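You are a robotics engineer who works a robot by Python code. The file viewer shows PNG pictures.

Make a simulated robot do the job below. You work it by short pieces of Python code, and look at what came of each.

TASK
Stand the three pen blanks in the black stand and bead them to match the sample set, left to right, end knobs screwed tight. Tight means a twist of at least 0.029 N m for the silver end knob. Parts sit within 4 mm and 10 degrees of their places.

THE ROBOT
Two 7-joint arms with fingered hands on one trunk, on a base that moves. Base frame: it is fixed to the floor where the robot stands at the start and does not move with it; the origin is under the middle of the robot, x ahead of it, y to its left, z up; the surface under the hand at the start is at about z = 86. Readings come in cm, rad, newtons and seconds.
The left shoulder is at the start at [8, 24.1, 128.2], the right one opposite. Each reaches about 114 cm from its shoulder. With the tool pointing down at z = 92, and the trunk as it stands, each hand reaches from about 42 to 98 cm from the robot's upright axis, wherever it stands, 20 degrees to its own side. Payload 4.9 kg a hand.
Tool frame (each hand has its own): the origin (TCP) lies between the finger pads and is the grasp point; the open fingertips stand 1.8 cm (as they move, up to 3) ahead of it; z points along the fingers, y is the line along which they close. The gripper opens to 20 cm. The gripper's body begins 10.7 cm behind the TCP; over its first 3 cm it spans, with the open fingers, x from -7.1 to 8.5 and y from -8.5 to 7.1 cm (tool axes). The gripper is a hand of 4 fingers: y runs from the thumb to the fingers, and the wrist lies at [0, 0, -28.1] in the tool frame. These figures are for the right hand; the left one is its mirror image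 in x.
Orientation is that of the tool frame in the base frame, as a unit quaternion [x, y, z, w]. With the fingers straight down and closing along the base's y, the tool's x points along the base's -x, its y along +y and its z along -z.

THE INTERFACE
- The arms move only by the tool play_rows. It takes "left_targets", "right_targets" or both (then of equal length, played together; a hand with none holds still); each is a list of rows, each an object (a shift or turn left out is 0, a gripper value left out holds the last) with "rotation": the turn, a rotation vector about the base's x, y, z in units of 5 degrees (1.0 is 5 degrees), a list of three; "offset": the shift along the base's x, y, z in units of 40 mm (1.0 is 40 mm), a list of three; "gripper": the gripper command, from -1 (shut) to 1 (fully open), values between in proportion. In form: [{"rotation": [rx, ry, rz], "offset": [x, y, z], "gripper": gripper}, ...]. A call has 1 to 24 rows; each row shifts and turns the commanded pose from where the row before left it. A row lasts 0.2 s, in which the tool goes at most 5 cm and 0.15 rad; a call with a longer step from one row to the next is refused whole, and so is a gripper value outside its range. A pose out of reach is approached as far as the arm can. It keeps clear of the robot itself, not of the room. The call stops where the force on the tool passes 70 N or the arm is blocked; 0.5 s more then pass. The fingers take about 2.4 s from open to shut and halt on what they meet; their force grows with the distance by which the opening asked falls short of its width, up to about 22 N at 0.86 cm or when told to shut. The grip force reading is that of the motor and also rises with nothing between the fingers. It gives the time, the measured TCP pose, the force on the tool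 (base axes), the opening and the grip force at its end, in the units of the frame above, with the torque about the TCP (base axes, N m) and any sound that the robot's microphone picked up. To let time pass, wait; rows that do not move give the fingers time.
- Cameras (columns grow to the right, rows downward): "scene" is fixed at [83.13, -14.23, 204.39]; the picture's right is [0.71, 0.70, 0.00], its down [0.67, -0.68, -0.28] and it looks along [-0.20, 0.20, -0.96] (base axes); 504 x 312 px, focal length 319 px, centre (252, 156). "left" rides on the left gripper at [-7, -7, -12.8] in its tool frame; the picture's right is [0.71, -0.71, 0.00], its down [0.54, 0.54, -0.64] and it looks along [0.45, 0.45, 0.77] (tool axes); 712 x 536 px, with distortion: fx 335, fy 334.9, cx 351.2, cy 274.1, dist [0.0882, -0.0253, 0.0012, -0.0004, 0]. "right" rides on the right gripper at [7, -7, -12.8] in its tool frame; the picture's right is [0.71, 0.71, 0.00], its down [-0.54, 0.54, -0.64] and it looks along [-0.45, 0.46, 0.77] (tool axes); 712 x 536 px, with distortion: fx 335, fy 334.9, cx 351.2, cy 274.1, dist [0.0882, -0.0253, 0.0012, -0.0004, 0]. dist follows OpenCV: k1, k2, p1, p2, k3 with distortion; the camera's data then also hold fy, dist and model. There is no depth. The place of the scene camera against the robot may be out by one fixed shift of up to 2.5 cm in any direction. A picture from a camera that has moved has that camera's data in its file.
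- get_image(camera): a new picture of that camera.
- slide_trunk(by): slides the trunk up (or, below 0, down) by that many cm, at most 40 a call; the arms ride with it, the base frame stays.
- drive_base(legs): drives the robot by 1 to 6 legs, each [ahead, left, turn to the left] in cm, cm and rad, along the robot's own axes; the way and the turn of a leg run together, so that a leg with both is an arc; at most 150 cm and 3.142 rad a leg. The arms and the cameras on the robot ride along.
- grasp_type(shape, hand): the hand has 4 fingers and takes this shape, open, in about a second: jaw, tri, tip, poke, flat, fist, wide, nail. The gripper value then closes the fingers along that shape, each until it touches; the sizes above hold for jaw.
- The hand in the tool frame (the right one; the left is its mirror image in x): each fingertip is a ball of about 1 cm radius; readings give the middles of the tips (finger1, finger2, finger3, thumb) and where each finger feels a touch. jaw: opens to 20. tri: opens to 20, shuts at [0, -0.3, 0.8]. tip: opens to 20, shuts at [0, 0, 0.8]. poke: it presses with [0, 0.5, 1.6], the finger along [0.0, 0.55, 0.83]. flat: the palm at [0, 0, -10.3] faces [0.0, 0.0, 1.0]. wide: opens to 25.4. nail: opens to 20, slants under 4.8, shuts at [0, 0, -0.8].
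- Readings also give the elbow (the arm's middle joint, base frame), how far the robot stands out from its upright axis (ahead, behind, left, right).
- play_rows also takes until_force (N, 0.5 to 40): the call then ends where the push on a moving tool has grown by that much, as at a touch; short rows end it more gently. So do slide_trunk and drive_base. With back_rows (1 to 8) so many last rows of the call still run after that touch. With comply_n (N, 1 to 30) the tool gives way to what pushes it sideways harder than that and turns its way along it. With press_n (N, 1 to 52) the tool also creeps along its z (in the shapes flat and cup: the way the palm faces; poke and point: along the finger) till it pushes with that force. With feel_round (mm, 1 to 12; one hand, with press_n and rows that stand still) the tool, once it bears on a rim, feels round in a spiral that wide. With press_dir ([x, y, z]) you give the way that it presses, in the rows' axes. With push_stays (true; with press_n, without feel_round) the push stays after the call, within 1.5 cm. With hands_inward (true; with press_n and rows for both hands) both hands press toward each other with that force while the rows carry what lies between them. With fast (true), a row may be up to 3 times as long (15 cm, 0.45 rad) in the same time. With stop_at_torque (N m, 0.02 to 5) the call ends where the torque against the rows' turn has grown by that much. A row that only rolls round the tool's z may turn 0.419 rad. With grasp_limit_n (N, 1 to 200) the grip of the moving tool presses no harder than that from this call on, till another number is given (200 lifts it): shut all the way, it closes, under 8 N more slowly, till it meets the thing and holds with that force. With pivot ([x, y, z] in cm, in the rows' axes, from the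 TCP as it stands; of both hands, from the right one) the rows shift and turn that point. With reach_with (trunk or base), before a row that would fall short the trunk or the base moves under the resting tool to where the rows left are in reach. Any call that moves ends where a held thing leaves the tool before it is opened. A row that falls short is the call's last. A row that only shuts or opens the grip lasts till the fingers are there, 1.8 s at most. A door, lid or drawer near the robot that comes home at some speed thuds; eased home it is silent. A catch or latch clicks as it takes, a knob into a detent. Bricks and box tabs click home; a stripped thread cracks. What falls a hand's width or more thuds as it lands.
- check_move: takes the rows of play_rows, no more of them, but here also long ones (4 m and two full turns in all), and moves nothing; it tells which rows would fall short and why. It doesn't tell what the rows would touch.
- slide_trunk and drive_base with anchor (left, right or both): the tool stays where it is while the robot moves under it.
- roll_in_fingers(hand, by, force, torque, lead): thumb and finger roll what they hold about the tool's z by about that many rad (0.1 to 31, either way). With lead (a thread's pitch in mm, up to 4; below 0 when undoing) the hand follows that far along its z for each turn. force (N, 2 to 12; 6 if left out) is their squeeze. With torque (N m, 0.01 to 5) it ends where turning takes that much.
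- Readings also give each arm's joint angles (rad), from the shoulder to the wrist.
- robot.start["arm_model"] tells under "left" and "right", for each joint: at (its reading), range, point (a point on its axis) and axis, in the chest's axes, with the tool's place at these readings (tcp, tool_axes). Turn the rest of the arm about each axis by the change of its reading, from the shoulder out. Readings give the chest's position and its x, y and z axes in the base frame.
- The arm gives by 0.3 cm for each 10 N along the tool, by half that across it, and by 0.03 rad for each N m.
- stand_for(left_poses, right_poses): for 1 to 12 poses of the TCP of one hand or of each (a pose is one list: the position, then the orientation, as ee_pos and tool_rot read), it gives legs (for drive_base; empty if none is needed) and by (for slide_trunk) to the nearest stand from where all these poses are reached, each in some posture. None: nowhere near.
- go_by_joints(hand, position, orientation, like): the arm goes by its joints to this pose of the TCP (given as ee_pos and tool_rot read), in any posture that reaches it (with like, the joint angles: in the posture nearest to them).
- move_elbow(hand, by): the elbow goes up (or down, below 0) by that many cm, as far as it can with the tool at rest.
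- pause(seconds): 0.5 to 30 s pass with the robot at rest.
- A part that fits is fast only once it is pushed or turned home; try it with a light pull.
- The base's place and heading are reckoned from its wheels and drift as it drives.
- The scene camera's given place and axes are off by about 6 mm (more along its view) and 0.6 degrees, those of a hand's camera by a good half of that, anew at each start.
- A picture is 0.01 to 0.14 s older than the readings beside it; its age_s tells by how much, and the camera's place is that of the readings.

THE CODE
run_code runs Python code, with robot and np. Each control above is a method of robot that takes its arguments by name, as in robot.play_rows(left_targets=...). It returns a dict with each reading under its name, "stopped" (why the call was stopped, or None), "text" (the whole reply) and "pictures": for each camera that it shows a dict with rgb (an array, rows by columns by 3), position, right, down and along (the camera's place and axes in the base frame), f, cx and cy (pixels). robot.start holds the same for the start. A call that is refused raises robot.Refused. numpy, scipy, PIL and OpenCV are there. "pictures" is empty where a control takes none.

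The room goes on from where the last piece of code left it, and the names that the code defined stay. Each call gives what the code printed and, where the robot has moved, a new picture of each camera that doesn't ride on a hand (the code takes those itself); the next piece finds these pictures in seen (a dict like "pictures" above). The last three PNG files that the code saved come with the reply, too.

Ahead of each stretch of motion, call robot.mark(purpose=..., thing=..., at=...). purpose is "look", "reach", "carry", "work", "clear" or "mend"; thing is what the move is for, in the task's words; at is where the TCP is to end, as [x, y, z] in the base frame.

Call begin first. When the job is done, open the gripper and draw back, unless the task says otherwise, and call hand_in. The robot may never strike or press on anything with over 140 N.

Request:
begin()

```text
The code runs in /workdir/runs/start0.
t: 0.0
left_ee_pos: [49.29, 46.64, 117.49]
left_tool_rot: [-0.001, 1.0, 0.0, -0.001]
left_contact_force: [-0.6, 0.4, -0.5]
left_ft_torque: [0.01, -0.02, -0.02]
left_finger_gap: 19.99
left_grasp_force: 0.0
left_shape: jaw
left_fingertips: [[-11.01, -0.01, 0.79], [-0.04, 11.0, 0.8], [11.0, 0.0, 0.87], [-0.03, -11.03, 0.76]]
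left_joint angles: [1.422, 1.513, -1.087, 2.11, 1.778, -2.011, 2.29]
left_elbow: [18.03, 67.77, 127.4]
right_ee_pos: [67.28, -8.22, 119.86]
right_tool_rot: [0.001, 1.0, -0.002, 0.0]
right_contact_force: [-1.0, 0.3, -0.1]
right_ft_torque: [-0.01, 0.0, 0.04]
right_finger_gap: 20.02
right_grasp_force: 0.1
right_shape: jaw
right_fingertips: [[10.91, -0.01, 0.77], [0.03, 10.88, 0.83], [-10.92, 0.07, 0.79], [-0.01, -11.05, 0.83]]
right_joint angles: [0.483, 1.578, -1.126, 1.669, 1.621, -2.012, -0.372]
right_elbow: [49.36, -41.55, 130.16]
trunk travel left (down, up): [-30.0, 54.0]
robot x, y, heading: [0.02, -0.02, 0.003]
stands out: [79.3, 30.0, 76.3, 50.1]
chest position: [0.49, 0.18, 128.23]
chest axes: [[1.0, 0.0, -0.0043], [0.0, 1.0, -0.0016], [0.0043, 0.0016, 1.0]]
at 0 s; pictures: scene
```

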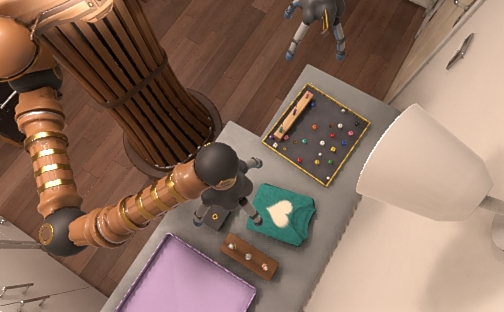

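```python
from PIL import Image
import cv2, json
print(robot.start.keys())
print(robot.start['arm_model'])
pics={}
for c in ['scene','left','right']:
    r=robot.get_image(camera=c)
    p=r['pictures'][c]; pics[c]=p
    print(c,{k:v for k,v in p.items() if k!='rgb'})
    im=Image.fromarray(p['rgb'])
    if c=='scene': im=im.resize((im.width*3,im.height*3),Image.LANCZOS)
    else: im=im.resize((im.width*2,im.height*2),Image.LANCZOS)
    im.save(f'{c}0.png')
```

```text
dict_keys(['stopped', 'text', 't', 'left_ee_pos', 'left_tool_rot', 'left_contact_force', 'left_ft_torque', 'left_finger_gap', 'left_grasp_force', 'left_shape', 'left_fingertips', 'left_joint angles', 'left_elbow', 'right_ee_pos', 'right_tool_rot', 'right_contact_force', 'right_ft_torque', 'right_finger_gap', 'right_grasp_force', 'right_shape', 'right_fingertips', 'right_joint angles', 'right_elbow', 'trunk travel left (down, up)', 'robot x, y, heading', 'stands out', 'chest position', 'chest axes', 'pictures', 'arm_model'])
{'left': {'at': [1.42227, 1.5125, -1.08804, 2.11045, 1.77762, -2.01079, 2.29074], 'range': [[-1.8675, 1.8675], [-1.15192, 2.16421], [-2.56563, 2.56563], [0.03491, 2.56563], [-2.86234, 2.86234], [-2.00713, 2.00713], [-3.00197, 3.00197]], 'point': [[7.41, 23.88, 11.11], [7.45, 23.89, 0.08], [9.44, 37.14, -0.67], [17.7, 67.62, -0.49], [29.04, 63.01, 5.98], [48.05, 46.24, 18.03], [48.1, 46.25, 11.03]], 'axis': [[-0.0043, -0.0016, 1.0], [0.989, -0.1479, 0.004], [-0.1479, -0.9874, 0.0561], [0.4553, -0.1184, -0.8824], [-0.6771, 0.5975, -0.4295], [-0.6593, -0.7519, -0.0065], [-0.0073, -0.0023, 1.0]], 'slides': [False, False, False, False, False, False, False], 'tcp': [48.25, 46.3, -10.04], 'tool_axes': [[-1.0, 0.0, -0.0073], [0.0, 1.0, 0.0023], [0.0073, 0.0023, -1.0]]}, 'right': {'at': [0.48398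, 1.57795, -1.12486, 1.66888, 1.62193, -2.01202, -0.37193], 'range': [[-1.8675, 1.8675], [-1.15192, 2.16421], [-2.56563, 2.56563], [0.03491, 2.56563], [-2.86234, 2.86234], [-2.00713, 2.00713], [-3.00197, 3.00197]], 'point': [[7.41, -24.31, 11.04], [7.45, -24.29, 0.01], [19.33, -30.54, 0.15], [48.76, -41.79, 2.26], [56.88, -32.27, 8.18], [66.05, -8.66, 20.28], [66.1, -8.65, 13.28]], 'axis': [[0.0043, 0.0016, -1.0], [-0.4653, -0.8852, -0.0034], [0.8851, -0.4653, 0.0102], [-0.2102, -0.3802, 0.9007], [0.3265, 0.8411, 0.4312], [0.9311, -0.3648, 0.0065], [0.0078, 0.002, -1.0]], 'slides': [False, False, False, False, False, False, False], 'tcp': [66.27, -8.61, -7.79], 'tool_axes': [[-1.0, 0.0014, -0.0078], [0.0014, 1.0, 0.002], [0.0078, 0.002, -1.0]]}}
scene {'position': array([ 83.13, -14.23, 204.39]), 'right': array([0.7133, 0.7009, 0.    ]), 'down': array([ 0.6729, -0.6848, -0.2798]), 'along': array([-0.1961,  0.1996, -0.9601]), 'f': 319.4, 'cx': 252.0, 'cy': 156.0, 'age_s': 0.104}
left {'position': array([ 56.25,  39.64, 130.44]), 'right': array([-0.7077, -0.7065,  0.0012]), 'down': array([-0.5408,  0.5427,  0.6427]), 'along': array([-0.4548,  0.4542, -0.7661]), 'f': 335.0, 'cx': 351.2, 'cy': 274.1, 'fy': 334.9, 'dist': array([ 0.0882, -0.0253,  0.0012, -0.0004,  0.    ]), 'model': 'radial', 'age_s': 0.032}
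right {'position': array([ 60.34, -15.29, 132.68]), 'right': array([-0.7058,  0.7084, -0.0018]), 'down': array([0.5425, 0.5421, 0.6416]), 'along': array([ 0.4555,  0.4518, -0.7671]), 'f': 335.0, 'cx': 351.2, 'cy': 274.1, 'fy': 334.9, 'dist': array([ 0.0882, -0.0253,  0.0012, -0.0004,  0.    ]), 'model': 'radial', 'age_s': 0.021}
at 0 s; pictures: scene0.png, left0.png, right0.png
```

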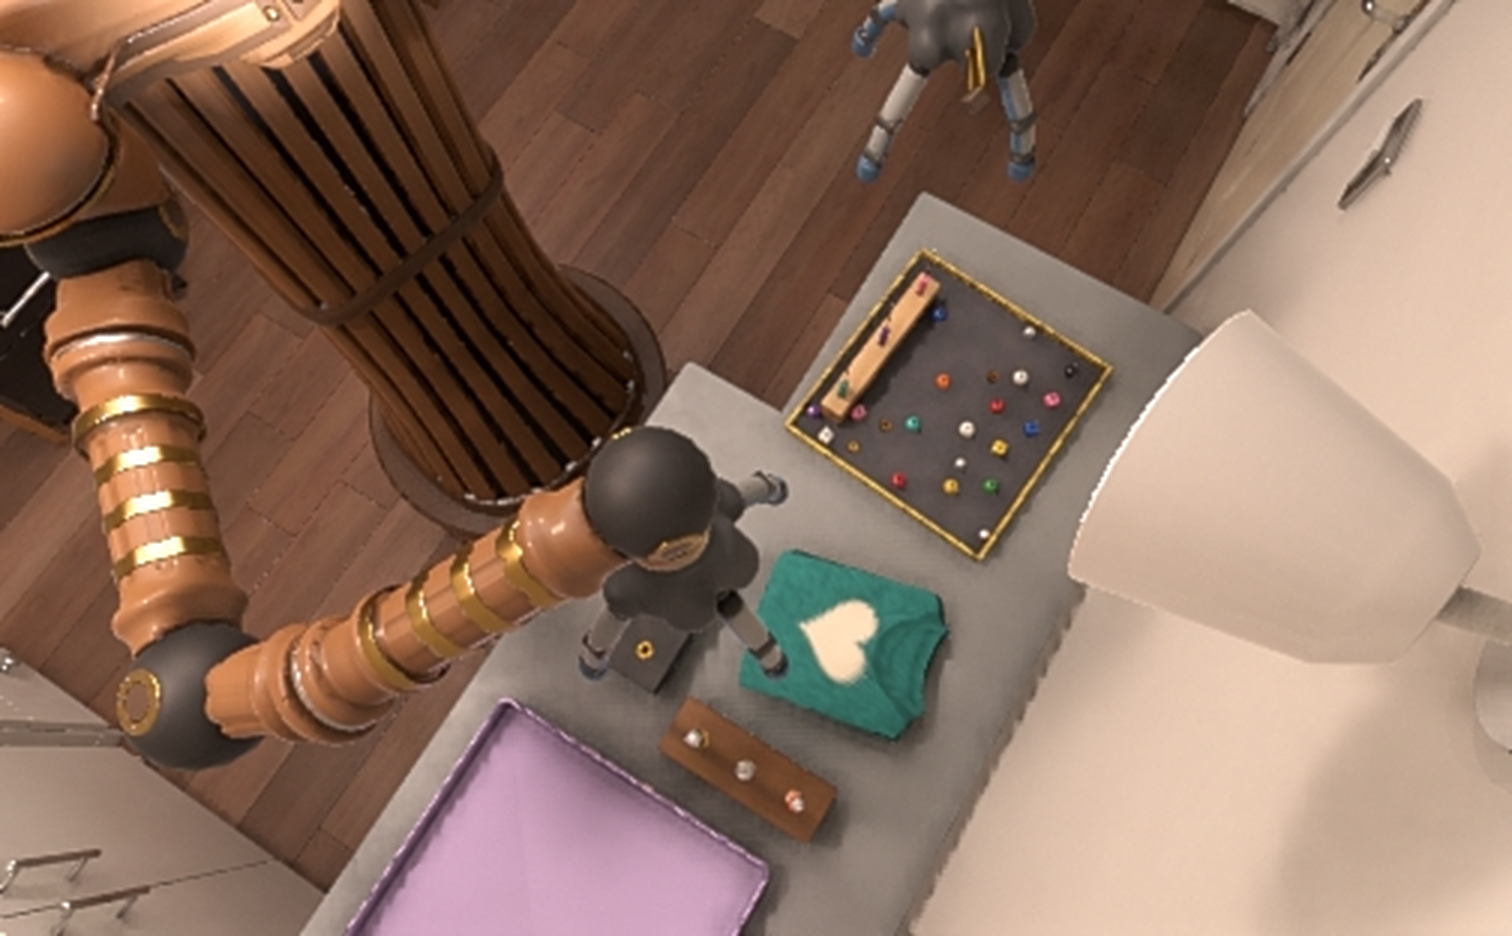

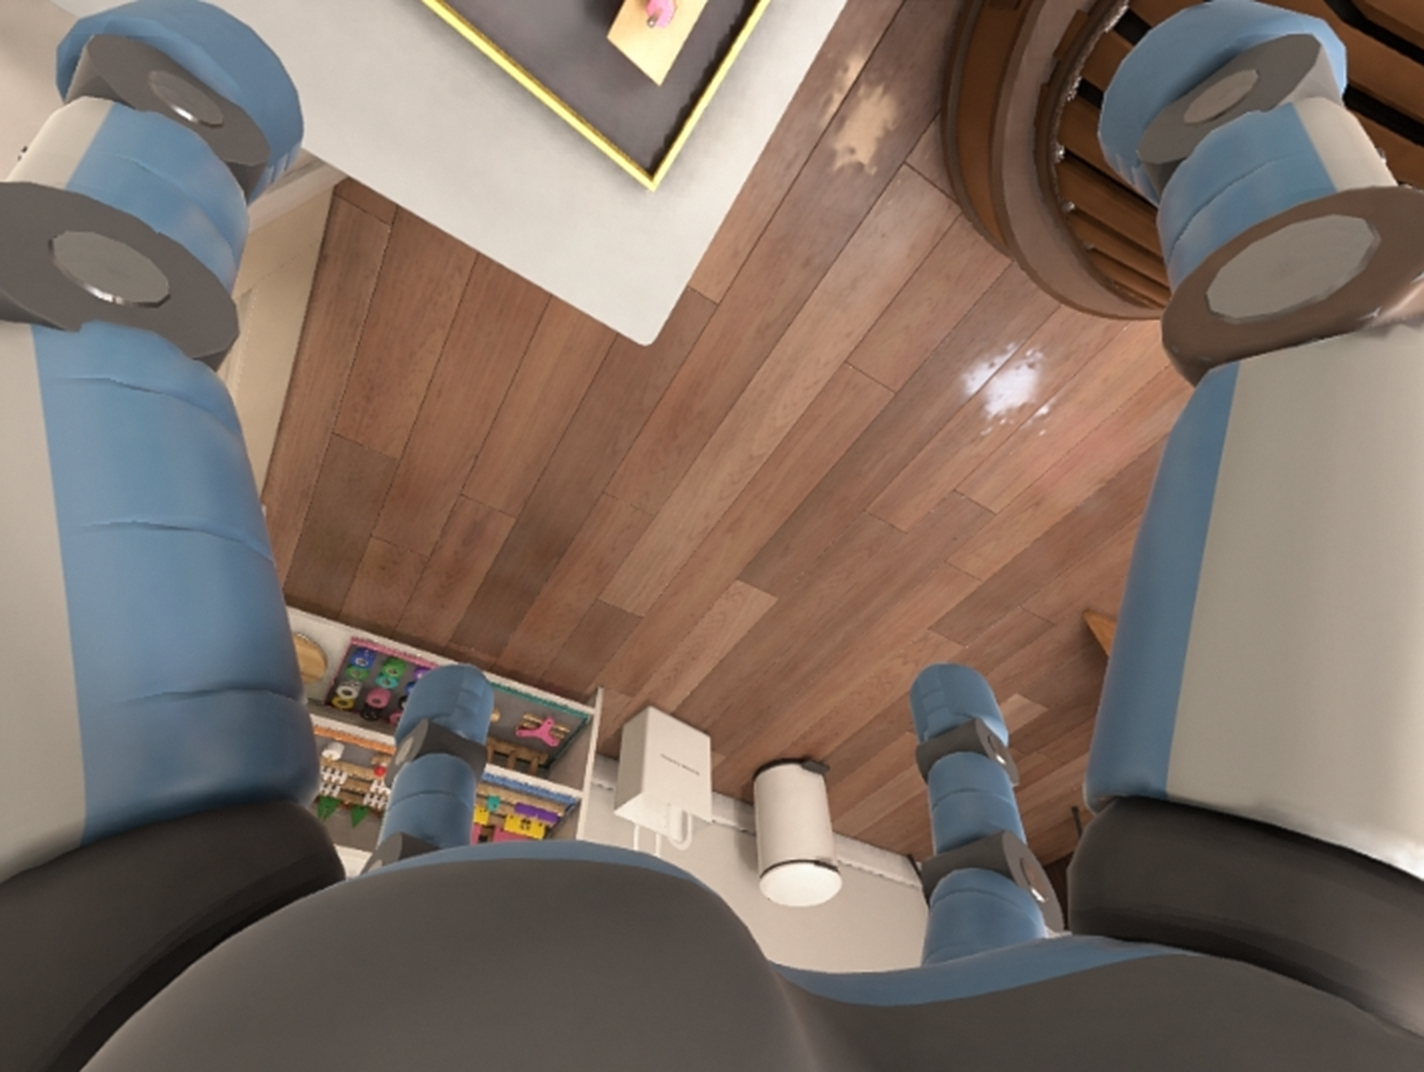

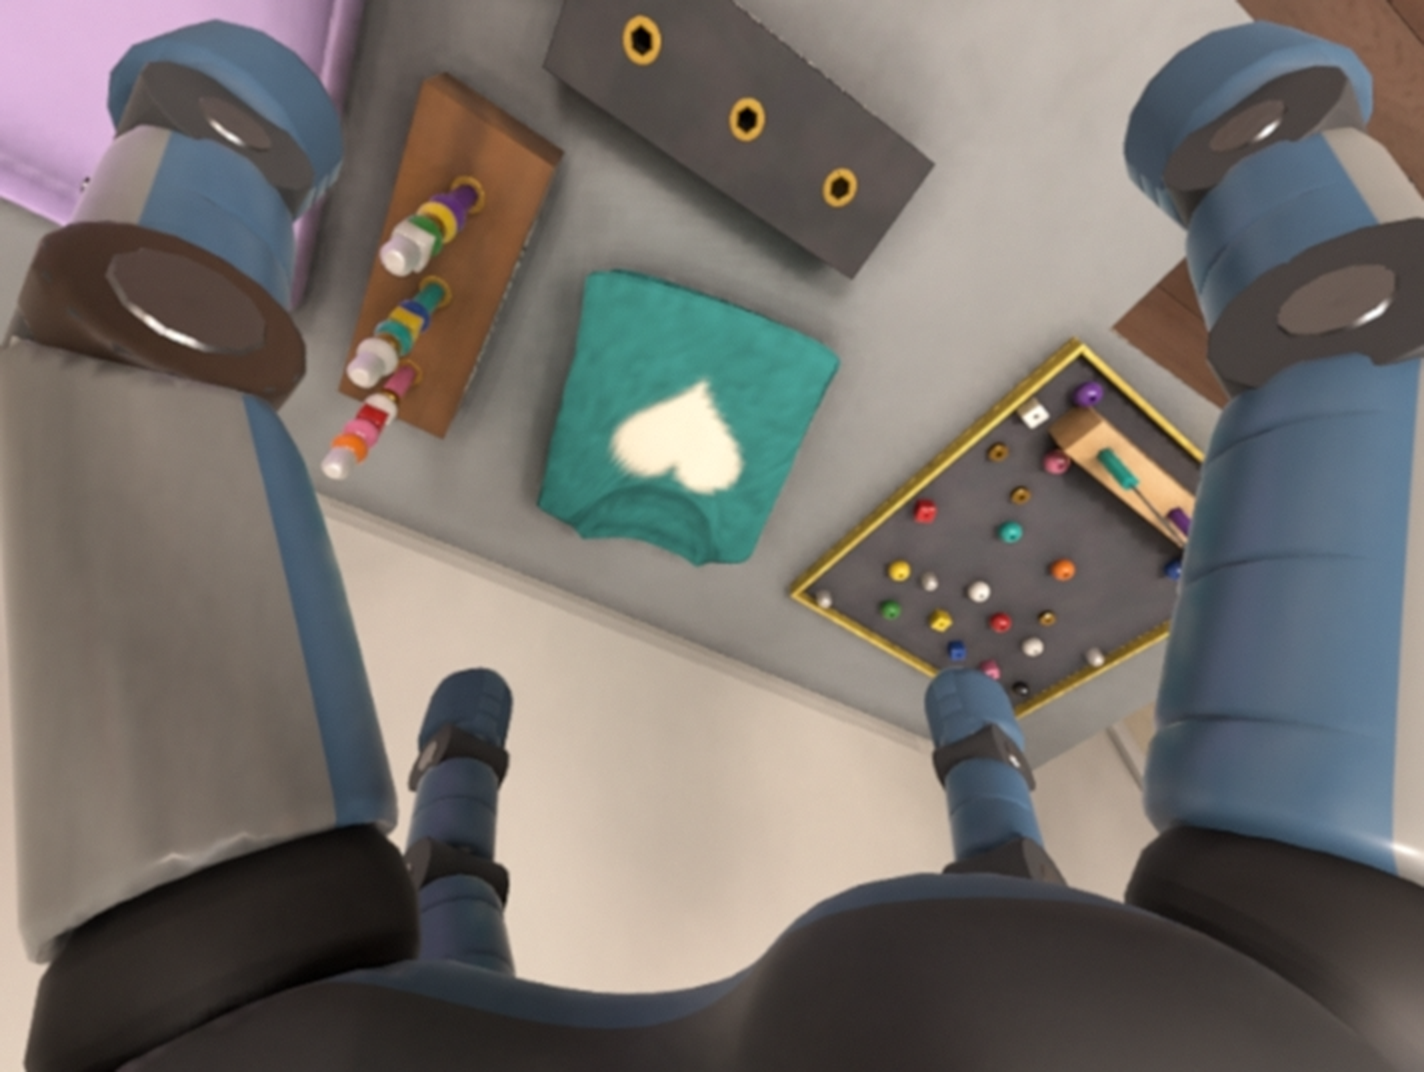

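```python
from scipy.spatial.transform import Rotation as Rot
np.set_printoptions(precision=3,suppress=True,linewidth=160)
def K_of(p): return np.array([[p['f'],0,p['cx']],[0,p.get('fy',p['f']),p['cy']],[0,0,1.]])
def Rc(p): return np.array([p['right'],p['down'],p['along']])
def ray(p,u,v):
    d=p.get('dist',np.zeros(5))
    xy=cv2.undistortPointsIter(np.array([[[u,v]]],float),K_of(p),np.array(d,float),None,None,(3,50,1e-10))[0,0]
    r=Rc(p).T@np.array([xy[0],xy[1],1.]); return r/np.linalg.norm(r)
def onz(p,u,v,z):
    r=ray(p,u,v); o=np.array(p['position']); return o+r*(z-o[2])/r[2]
def proj(p,X):
    X=np.atleast_2d(np.array(X,float)); Xc=(X-np.array(p['position']))@Rc(p).T
    uv,_=cv2.projectPoints(Xc,np.zeros(3),np.zeros(3),K_of(p),np.array(p.get('dist',np.zeros(5)),float))
    return uv[:,0,:].squeeze()
def tri(obs):
    A=np.zeros((3,3));b=np.zeros(3)
    for p,u,v in obs:
        r=ray(p,u,v);M=np.eye(3)-np.outer(r,r);A+=M;b+=M@np.array(p['position'])
    X=np.linalg.solve(A,b)
    return X,[np.round(proj(p,X)-np.array([u,v]),1) for p,u,v in obs]
from PIL import ImageDraw
def crop(p,box,s,name,grid=0,marks=None):
    im=Image.fromarray(p['rgb']).crop(box); im=im.resize((im.width*s,im.height*s),Image.BICUBIC)
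    d=ImageDraw.Draw(im)
    if grid:
        for u in range((box[0]+grid-1)//grid*grid,box[2],grid):
            x=(u-box[0]+.5)*s; d.line([(x,0),(x,8)],fill=(255,255,0)); d.text((x+2,8),str(u),fill=(255,255,0))
        for v in range((box[1]+grid-1)//grid*grid,box[3],grid):
            y=(v-box[1]+.5)*s; d.line([(0,y),(8,y)],fill=(255,255,0)); d.text((10,y-5),str(v),fill=(255,255,0))
    if marks is not None:
        for u,v in np.atleast_2d(marks):
            x=(u-box[0]+.5)*s;y=(v-box[1]+.5)*s
            d.line([(x-5,y),(x+5,y)],fill=(0,255,0));d.line([(x,y-5),(x,y+5)],fill=(0,255,0))
    if name: im.save(name)
    return im
def grab(c,n=1):
    ps=[robot.get_image(camera=c)['pictures'][c] for i in range(n)]
    p=dict(ps[-1]); p['rgb']=np.clip(np.mean([q['rgb'].astype(float) for q in ps],0)+.5,0,255).astype(np.uint8); return p
S0=grab('scene',6); R0=grab('right',6); L0=grab('left',6)
crop(R0,(140,20,300,250),6,'a.png',20)
crop(R0,(385,160,615,365),6,'b.png',20)
crop(S0,(255,75,380,195),10,'c.png',10)
```

```text
at 0 s; pictures: a.png, b.png, c.png
```

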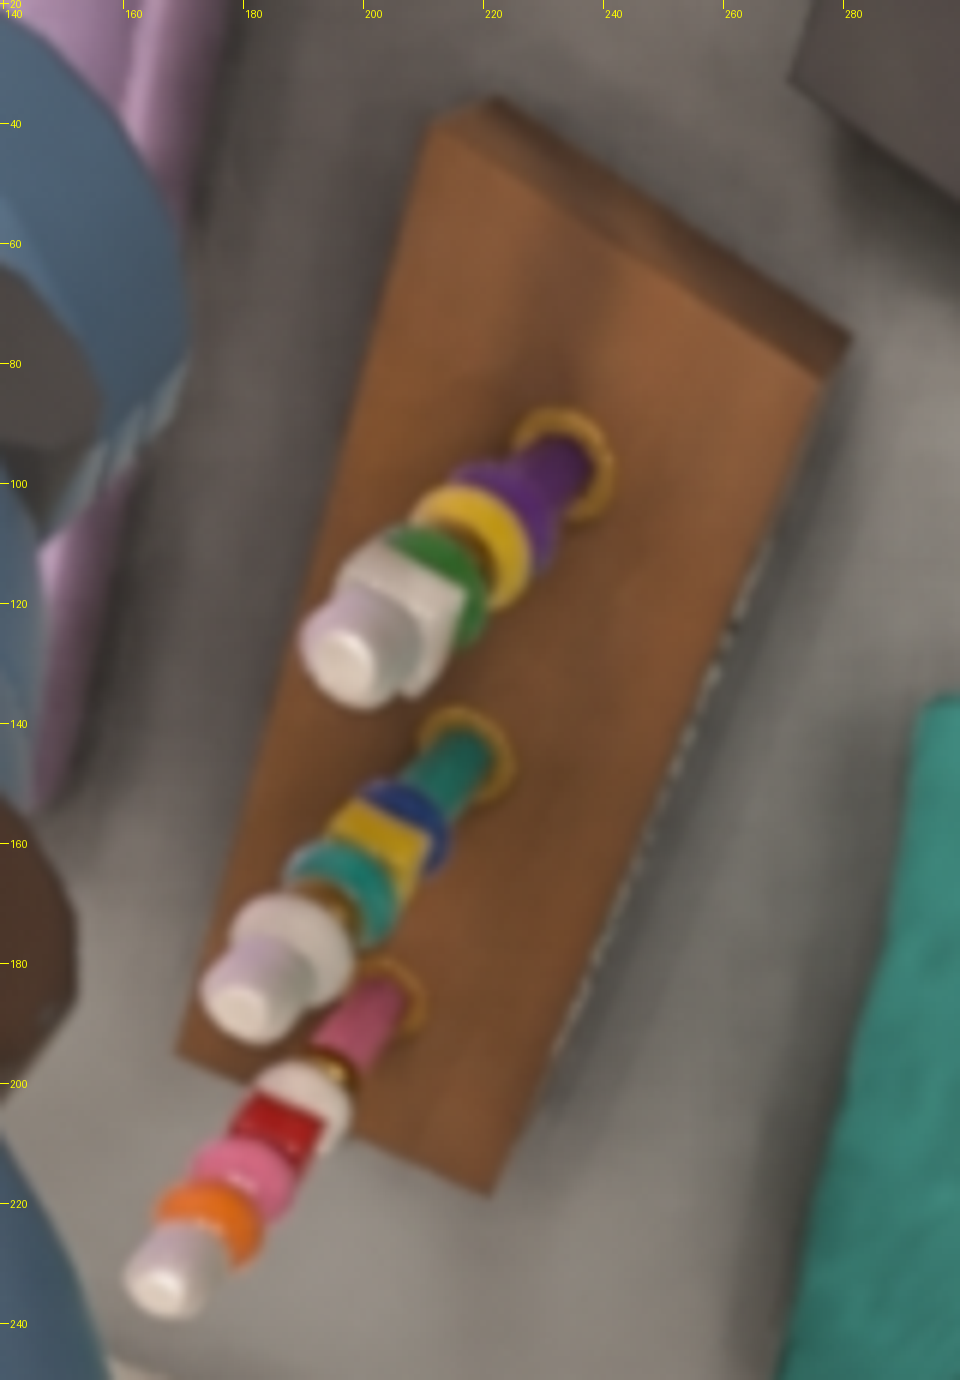

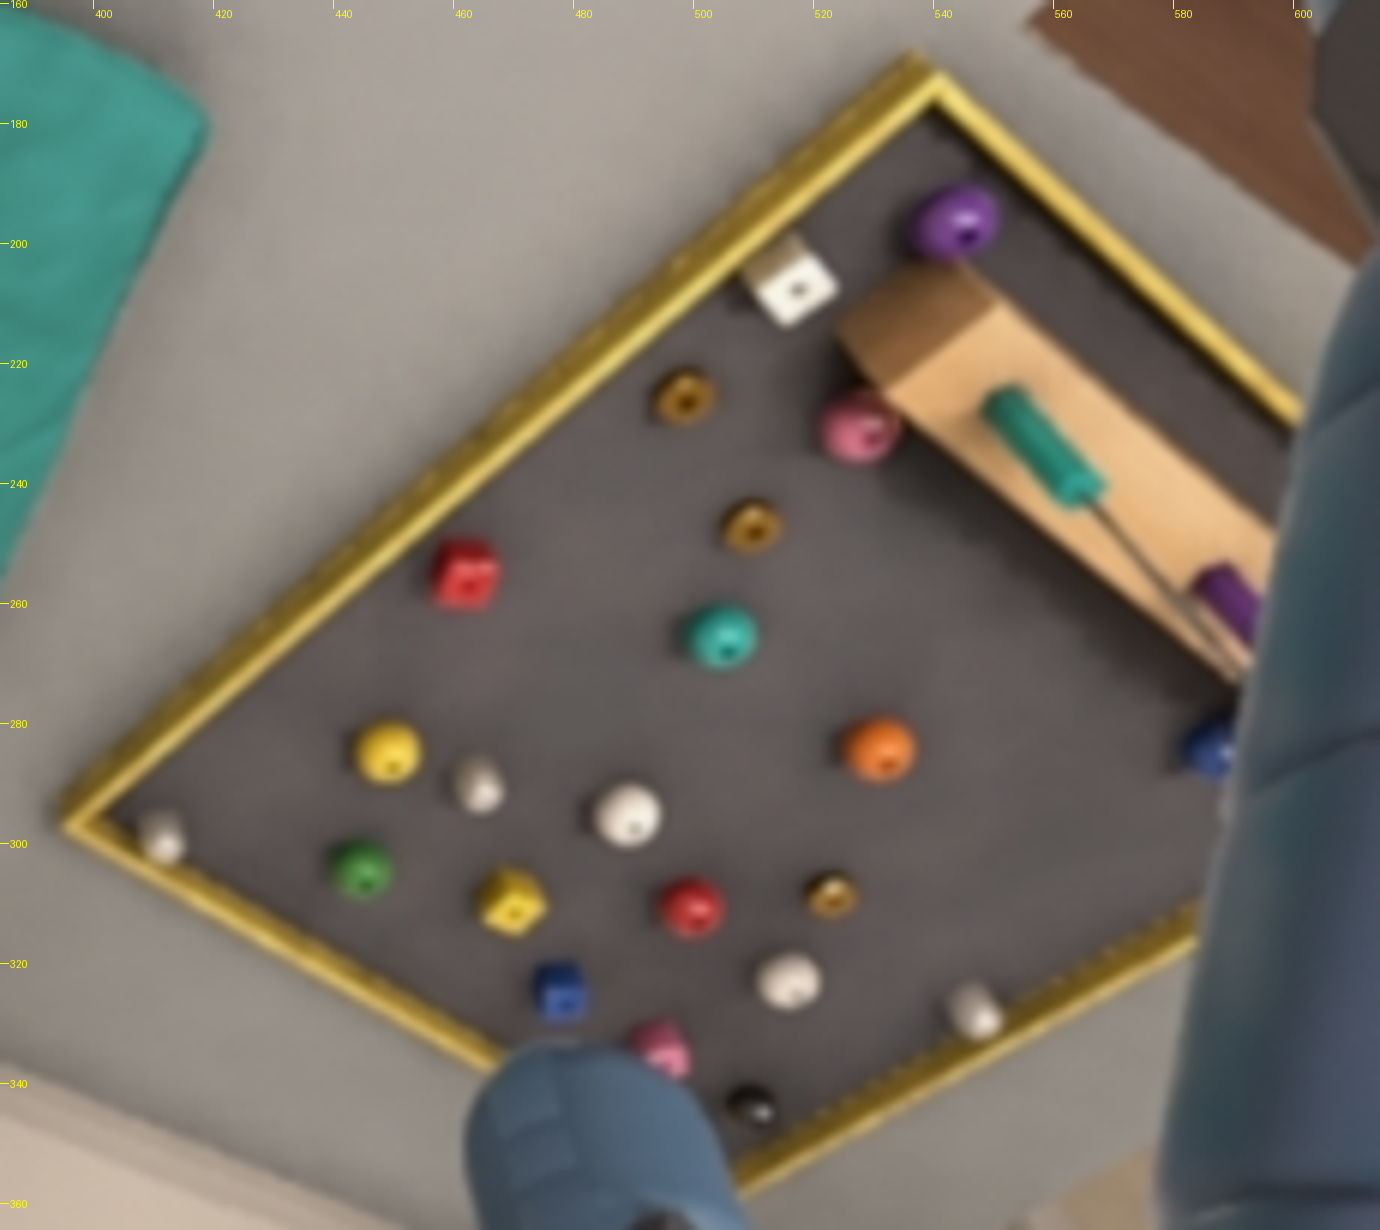

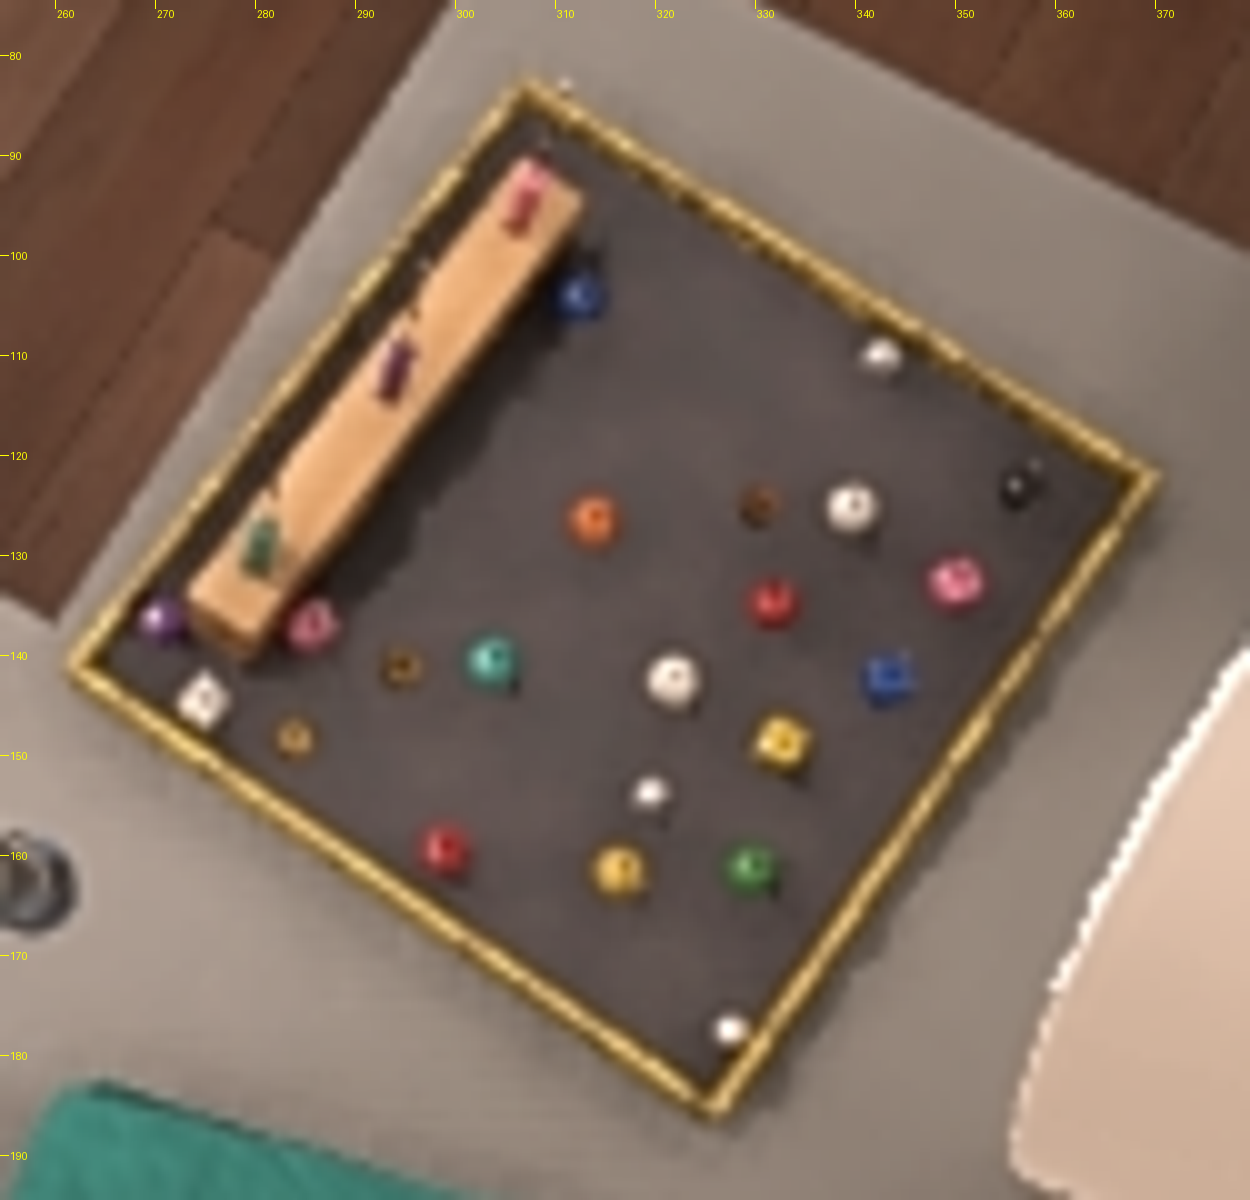

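```python
def c2p(box,s,x,y): return (box[0]+x/s-.5, box[1]+y/s-.5)
bR=(385,160);bS=(255,75)
items={'purple':((957,223),(165,618)),'wcube':((790,280),(203,700)),'pink':((860,428),(312,625)),'gold1':((685,397),(295,738)),'gold2':((752,526),(402,666)),
'rcube':((466,575),(445,848)),'teal':((722,636),(492,660)),'orange':((879,750),(593,519)),'yellow':((389,753),(619,870)),'knobA':((479,786),(650,792)),'white1':((629,815),(673,679)),
'green':((362,869),(751,866)),'ycube':((513,902),(782,742)),'red':((692,907),(773,603)),'gold3':((831,895),(760,506)),'white2':((789,981),(852,506)),'knobB':((975,1011),(881,355)),'knobC':((162,838),(730,1029)),'bcube':((561,991),(888,679)),'black':((752,1106),(1020,487))}
for k,(a,b) in items.items():
    ua=c2p(bR,6,*a);ub=c2p(bS,10,*b)
    X,e=tri([(R0,*ua),(S0,*ub)])
    print(k,X,e,onz(R0,*ua,87),onz(S0,*ub,87))
for n,(u,v) in {'s1':(321,20),'s2':(373.3,59.3),'s3':(420,93.5),'corner1':(272,33),'c2':(426,139),'c3':(466.5,82)}.items():
    print(n,[onz(R0,u,v,z) for z in (88,89,90)])
for n,(u,v) in {'purple':(233,96.5),'teal':(217,145),'pink':(203,186)}.items():
    print(n,[onz(R0,u,v,z) for z in (88,89,90)])
crop(S0,(190,195,290,290),12,'a.png',10)
crop(R0,(265,0,475,150),6,'b.png',20)
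crop(L0,(200,0,400,110),7,'c.png',20)
```

```text
purple [57.848 21.695 85.767] [array([-5.8,  1.6]), array([-0.9, -1.6])] [57.233 21.065 87.   ] [58.83  21.071 87.   ]
wcube [61.32  20.339 85.653] [array([-5.,  1.]), array([-0.7, -1.6])] [60.706 19.679 87.   ] [62.197 19.663 87.   ]
pink [62.236 25.544 85.893] [array([-5.2,  0.9]), array([-0.8, -1.7])] [61.556 24.972 87.   ] [63.114 24.876 87.   ]
gold1 [64.916 21.871 85.291] [array([-4.7,  0.6]), array([-0.6, -1.6])] [64.194 20.93  87.   ] [65.786 21.027 87.   ]
gold2 [65.836 27.028 85.261] [array([-4.9,  0.6]), array([-0.7, -1.7])] [65.03  25.908 87.   ] [66.752 26.086 87.   ]
rcube [72.197 22.657 85.508] [array([-4. ,  0.1]), array([-0.4, -1.6])] [71.347 21.906 87.   ] [72.868 21.812 87.   ]
teal [68.294 29.495 85.841] [array([-4.6,  0.4]), array([-0.6, -1.7])] [67.515 28.838 87.   ] [69.079 28.717 87.   ]
orange [67.231 36.582 86.061] [array([-4.4,  0.4]), array([-0.7, -1.6])] [66.509 35.965 87.   ] [67.995 35.869 87.   ]
yellow [77.613 26.648 85.749] [array([-3.6, -0.2]), array([-0.3, -1.6])] [76.71  26.009 87.   ] [78.18  25.811 87.   ]
knobA [76.421 29.796 85.768] [array([-3.4, -0.1]), array([-0.3, -1.5])] [75.57  29.047 87.   ] [76.979 28.979 87.   ]
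white1 [73.897 33.881 85.938] [array([-4.2,  0.1]), array([-0.5, -1.8])] [73.034 33.267 87.   ] [74.603 33.055 87.   ]
green [81.163 30.354 85.671] [array([-3.3, -0.2]), array([-0.3, -1.6])] [80.164 29.538 87.   ] [81.663 29.455 87.   ]
ycube [78.657 35.033 85.666] [array([-3.8, -0.1]), array([-0.4, -1.7])] [77.638 34.122 87.   ] [79.283 34.063 87.   ]
red [74.646 39.027 85.89 ] [array([-4.,  0.]), array([-0.6, -1.7])] [73.771 38.228 87.   ] [75.331 38.157 87.   ]
gold3 [71.451 41.984 85.511] [array([-4.7,  0.2]), array([-0.8, -1.9])] [70.449 40.708 87.   ] [72.324 40.891 87.   ]
white2 [74.206 44.284 86.008] [array([-4.,  0.]), array([-0.6, -1.7])] [73.354 43.515 87.   ] [74.909 43.432 87.   ]
knobB [70.731 50.24  85.727] [array([-4.4,  0.2]), array([-0.8, -1.7])] [69.826 48.968 87.   ] [71.557 49.205 87.   ]
knobC [84.907 24.961 85.417] [array([-2.7, -0.4]), array([-0.1, -1.3])] [83.784 24.025 87.   ] [85.24  24.074 87.   ]
bcube [79.929 39.926 85.647] [array([-3.7, -0.1]), array([-0.5, -1.7])] [78.862 38.862 87.   ] [80.548 38.896 87.   ]
black [78.453 49.744 85.765] [array([-3.7, -0.1]), array([-0.6, -1.7])] [77.441 48.559 87.   ] [79.118 48.695 87.   ]
s1 [array([ 64.677, -15.502,  88.   ]), array([ 64.58 , -15.497,  89.   ]), array([ 64.483, -15.493,  90.   ])]
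s2 [array([63.089, -9.195, 88.   ]), array([63.028, -9.332, 89.   ]), array([62.966, -9.468, 90.   ])]
s3 [array([61.471, -2.831, 88.   ]), array([61.446, -3.11 , 89.   ]), array([61.42 , -3.389, 90.   ])]
corner1 [array([ 69.173, -18.443,  88.   ]), array([ 68.975, -18.373,  89.   ]), array([ 68.778, -18.302,  90.   ])]
c2 [array([64.045,  1.848, 88.   ]), array([63.963,  1.464, 89.   ]), array([63.88 ,  1.081, 90.   ])]
c3 [array([57.072,  0.062, 88.   ]), array([57.145, -0.281, 89.   ]), array([57.218, -0.625, 90.   ])]
purple [array([ 77.342, -18.162,  88.   ]), array([ 76.962, -18.098,  89.   ]), array([ 76.581, -18.034,  90.   ])]
teal [array([ 83.7  , -16.613,  88.   ]), array([ 83.177, -16.584,  89.   ]), array([ 82.654, -16.554,  90.   ])]
pink [array([ 90.132, -15.056,  88.   ]), array([ 89.465, -15.061,  89.   ]), array([ 88.799, -15.066,  90.   ])]
at 0 s; pictures: a.png, b.png, c.png
```

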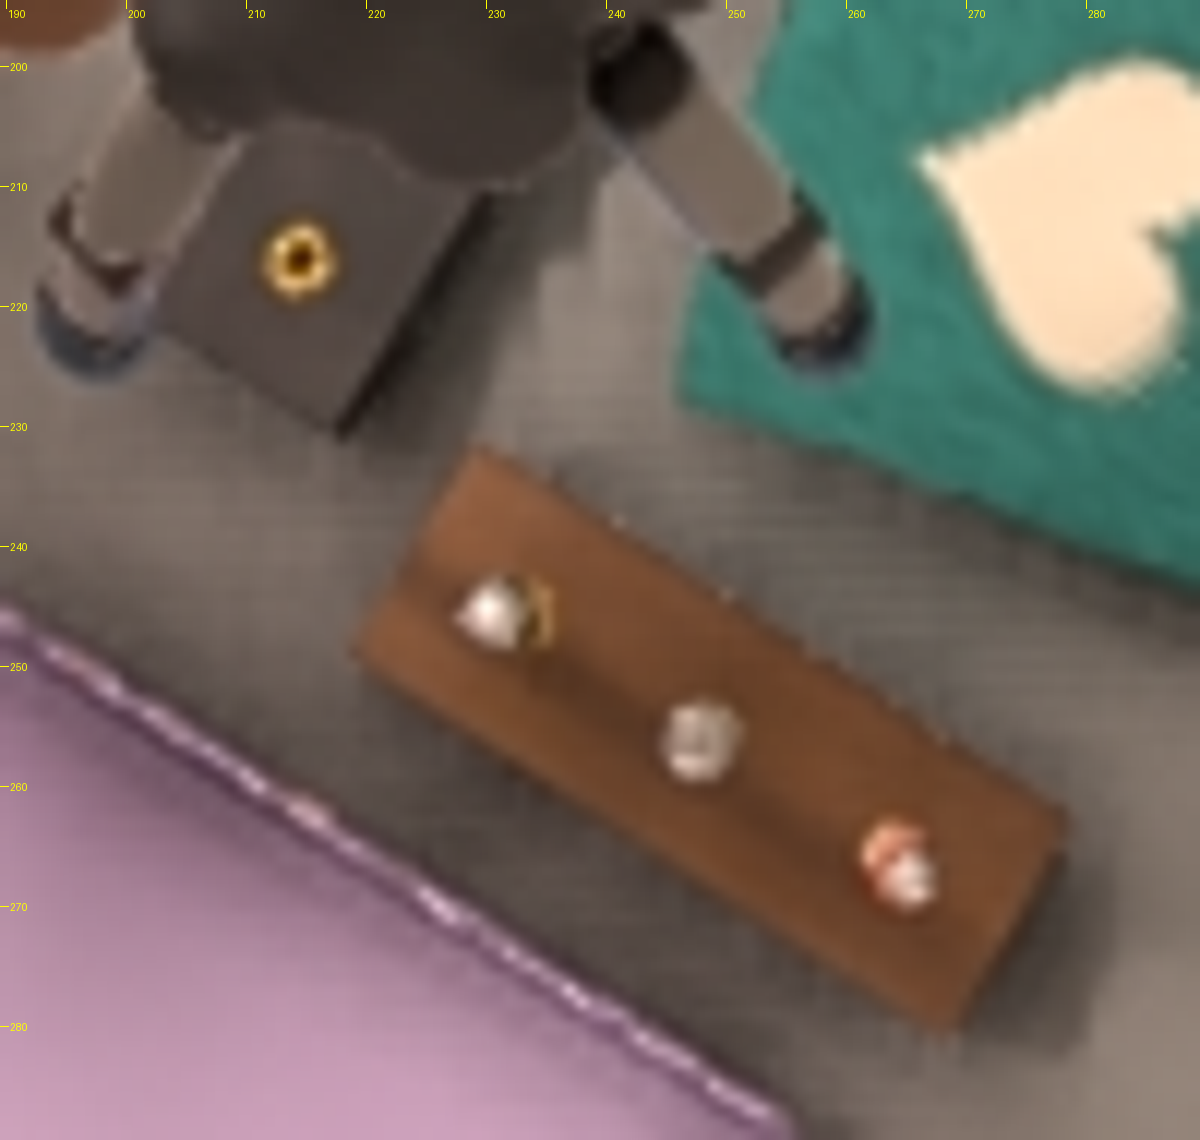

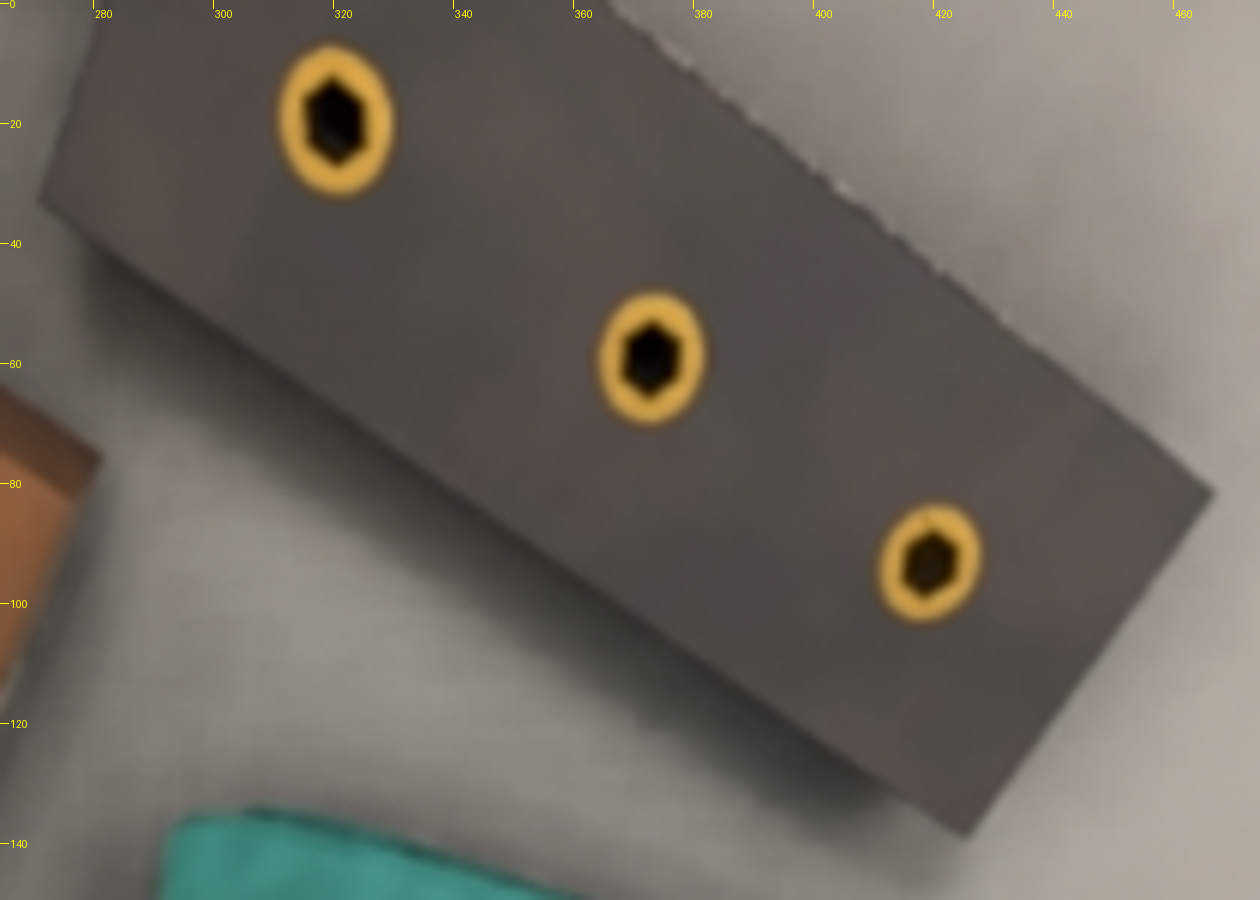

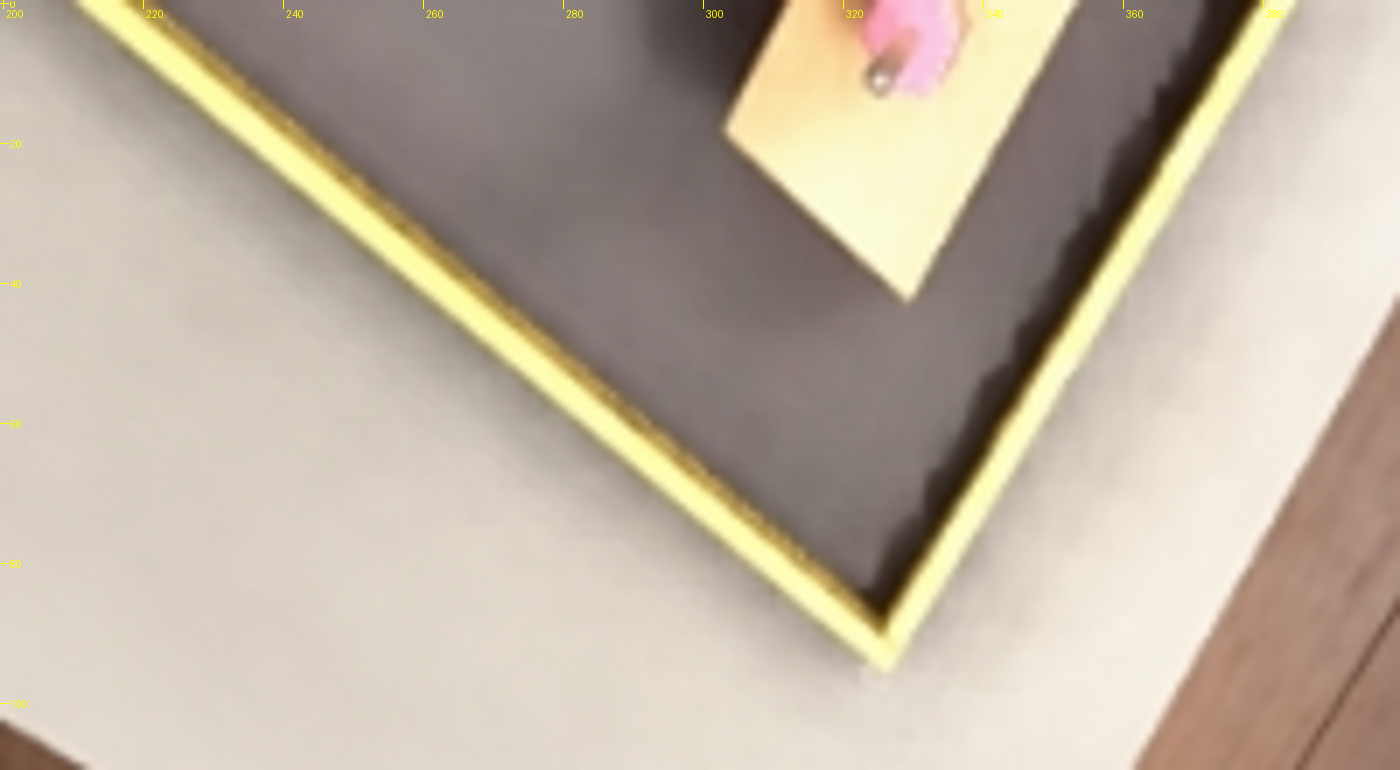

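```python
for n,(u,v) in {'wall1':(361.7,196.7),'wall2':(303,311.7),'front1':(230,120.7),'front2':(100,311.7),'lf1':(307,64),'lf2':(261,136.7),'le':(384,101)}.items(): print(n,onz(S0,u,v,86))
for n,(u,v) in {'wall1':(165,247),'wall2':(460,372),'corner':(516,382)}.items(): print('R',n,onz(R0,u,v,86))
print('L corner',onz(L0,325,173,86), 'tray corner L',onz(L0,326.5,95,87.2))
for n,xy in {'t1':(522,80),'t2':(1160,478),'t3':(718,1118),'t4':(68,662)}.items(): print(n,onz(S0,*c2p(bS,10,*xy),87.2))
print('pink tip',tri([(L0,325,10.5),(S0,311,83)]))
for n,xy in {'pink':(518,228),'purple':(390,398),'teal':(256,570)}.items(): print(n,onz(S0,*c2p(bS,10,*xy),89))
print('teal base',tri([(R0,*c2p(bR,6,1003,405)),(S0,*c2p(bS,10,256,570))]))
print('teal top',tri([(R0,*c2p(bR,6,1083,488)),(S0,*c2p(bS,10,264,528))]))
print('rack corner',tri([(R0,*c2p(bR,6,886,390)),(S0,*c2p(bS,10,250,635))]))
print('rack corner L',tri([(L0,303,18),(S0,*c2p(bS,10,585,200))]))
print('socket',tri([(R0,320.3,19.6),(S0,214.5,216)]))
print('sample knobs',tri([(R0,197,128),(S0,230.3,245.7)]),tri([(R0,182,188),(S0,247.5,256.5)]),tri([(R0,167,233),(S0,265,267.5)]))
print(robot.start['text'])
```

```text
wall1 [99.137 27.748 86.   ]
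wall2 [109.671 -16.639  86.   ]
front1 [42.408 14.694 86.   ]
front2 [ 60.723 -64.736  86.   ]
lf1 [47.177 55.436 86.   ]
lf2 [55.935 18.497 86.   ]
le [80.899 64.598 86.   ]
R wall1 [105.779 -13.888  86.   ]
R wall2 [91.22  51.481 86.   ]
R corner [83.994 63.872 86.   ]
L corner [45.228 55.693 86.   ] tray corner L [51.526 48.297 87.2  ]
t1 [53.197 48.207 87.2  ]
t2 [82.82  52.753 87.2  ]
t3 [87.129 21.128 87.2  ]
t4 [57.436 17.065 87.2  ]
pink tip (array([57.01 , 42.336, 99.403]), [array([-9. , -3.6]), array([-1.7, -0.4])])
pink [57.923 42.23  89.   ]
purple [59.233 33.256 89.   ]
teal [60.392 24.346 89.   ]
teal base (array([59.574, 24.647, 88.947]), [array([-6.6,  1.5]), array([-1. , -1.9])])
teal top (array([59.398, 24.847, 92.538]), [array([-6.6,  1.4]), array([-1. , -1.8])])
rack corner (array([61.224, 22.726, 88.408]), [array([-5.7,  1.1]), array([-0.8, -1.7])])
rack corner L (array([58.222, 45.23 , 87.852]), [array([-6.8, -2. ]), array([-1.6, -0.3])])
socket (array([ 65.014, -15.581,  84.831]), [array([0.1, 0.1]), array([-0.,  0.])])
sample knobs (array([ 77.526, -18.302,  99.681]), [array([0.1, 0. ]), array([-0.,  0.])]) (array([ 83.687, -16.628, 100.219]), [array([-1.5, -1.1]), array([ 0.4, -0.4])]) (array([ 89.797, -15.172, 100.387]), [array([-1.2, -0.7]), array([ 0.3, -0.3])])
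t: 0.0
left_ee_pos: [49.29, 46.64, 117.49]
left_tool_rot: [-0.001, 1.0, 0.0, -0.001]
left_contact_force: [-0.6, 0.4, -0.5]
left_ft_torque: [0.01, -0.02, -0.02]
left_finger_gap: 19.99
left_grasp_force: 0.0
left_shape: jaw
left_fingertips: [[-11.01, -0.01, 0.79], [-0.04, 11.0, 0.8], [11.0, 0.0, 0.87], [-0.03, -11.03, 0.76]]
left_joint angles: [1.422, 1.513, -1.087, 2.11, 1.778, -2.011, 2.29]
left_elbow: [18.03, 67.77, 127.4]
right_ee_pos: [67.28, -8.22, 119.86]
right_tool_rot: [0.001, 1.0, -0.002, 0.0]
right_contact_force: [-1.0, 0.3, -0.1]
right_ft_torque: [-0.01, 0.0, 0.04]
right_finger_gap: 20.02
right_grasp_force: 0.1
right_shape: jaw
right_fingertips: [[10.91, -0.01, 0.77], [0.03, 10.88, 0.83], [-10.92, 0.07, 0.79], [-0.01, -11.05, 0.83]]
right_joint angles: [0.483, 1.578, -1.126, 1.669, 1.621, -2.012, -0.372]
right_elbow: [49.36, -41.55, 130.16]
trunk travel left (down, up): [-30.0, 54.0]
robot x, y, heading: [0.02, -0.02, 0.003]
stands out: [79.3, 30.0, 76.3, 50.1]
chest position: [0.49, 0.18, 128.23]
chest axes: [[1.0, 0.0, -0.0043], [0.0, 1.0, -0.0016], [0.0043, 0.0016, 1.0]]
at 0 s; pictures: none, as the robot has not moved
```

```python
robot.mark(purpose='reach',thing='pink pen blank',at=[56.0,42.3,92.0])
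r=robot.grasp_type(shape='tip',hand='left')
print(r['text'])
L1=grab('left',4); crop(L1,(0,0,712,536),2,'a.png')
```

```text
t: 0.9
left_ee_pos: [49.27, 46.62, 117.47]
left_tool_rot: [-0.001, 1.0, -0.001, -0.001]
left_contact_force: [-0.2, 0.1, 0.4]
left_ft_torque: [0.0, 0.02, 0.0]
left_finger_gap: 19.99
left_grasp_force: 0.1
left_shape: tip
left_fingertips: [[-14.09, 0.03, -0.77], [-0.04, 11.0, 0.8], [14.01, -0.02, -0.82], [-0.03, -11.03, 0.76]]
left_joint angles: [1.422, 1.511, -1.087, 2.11, 1.778, -2.011, 2.292]
left_elbow: [18.16, 67.65, 127.52]
right_ee_pos: [67.27, -8.24, 119.89]
right_tool_rot: [0.001, 1.0, -0.002, -0.001]
right_contact_force: [0.5, 0.0, 0.1]
right_ft_torque: [0.0, 0.01, 0.0]
right_finger_gap: 20.02
right_grasp_force: 0.0
right_shape: jaw
right_fingertips: [[10.91, -0.01, 0.77], [0.03, 10.88, 0.83], [-10.92, 0.07, 0.79], [-0.01, -11.05, 0.83]]
right_joint angles: [0.483, 1.578, -1.126, 1.669, 1.623, -2.014, -0.372]
right_elbow: [49.14, -41.58, 130.32]
trunk travel left (down, up): [-30.0, 54.0]
robot x, y, heading: [0.02, -0.02, 0.003]
stands out: [79.3, 30.0, 76.3, 50.1]
chest position: [0.49, 0.18, 128.23]
chest axes: [[1.0, 0.0, -0.0043], [0.0, 1.0, -0.0016], [0.0043, 0.0016, 1.0]]
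at 1 s; pictures: scene, a.png
```

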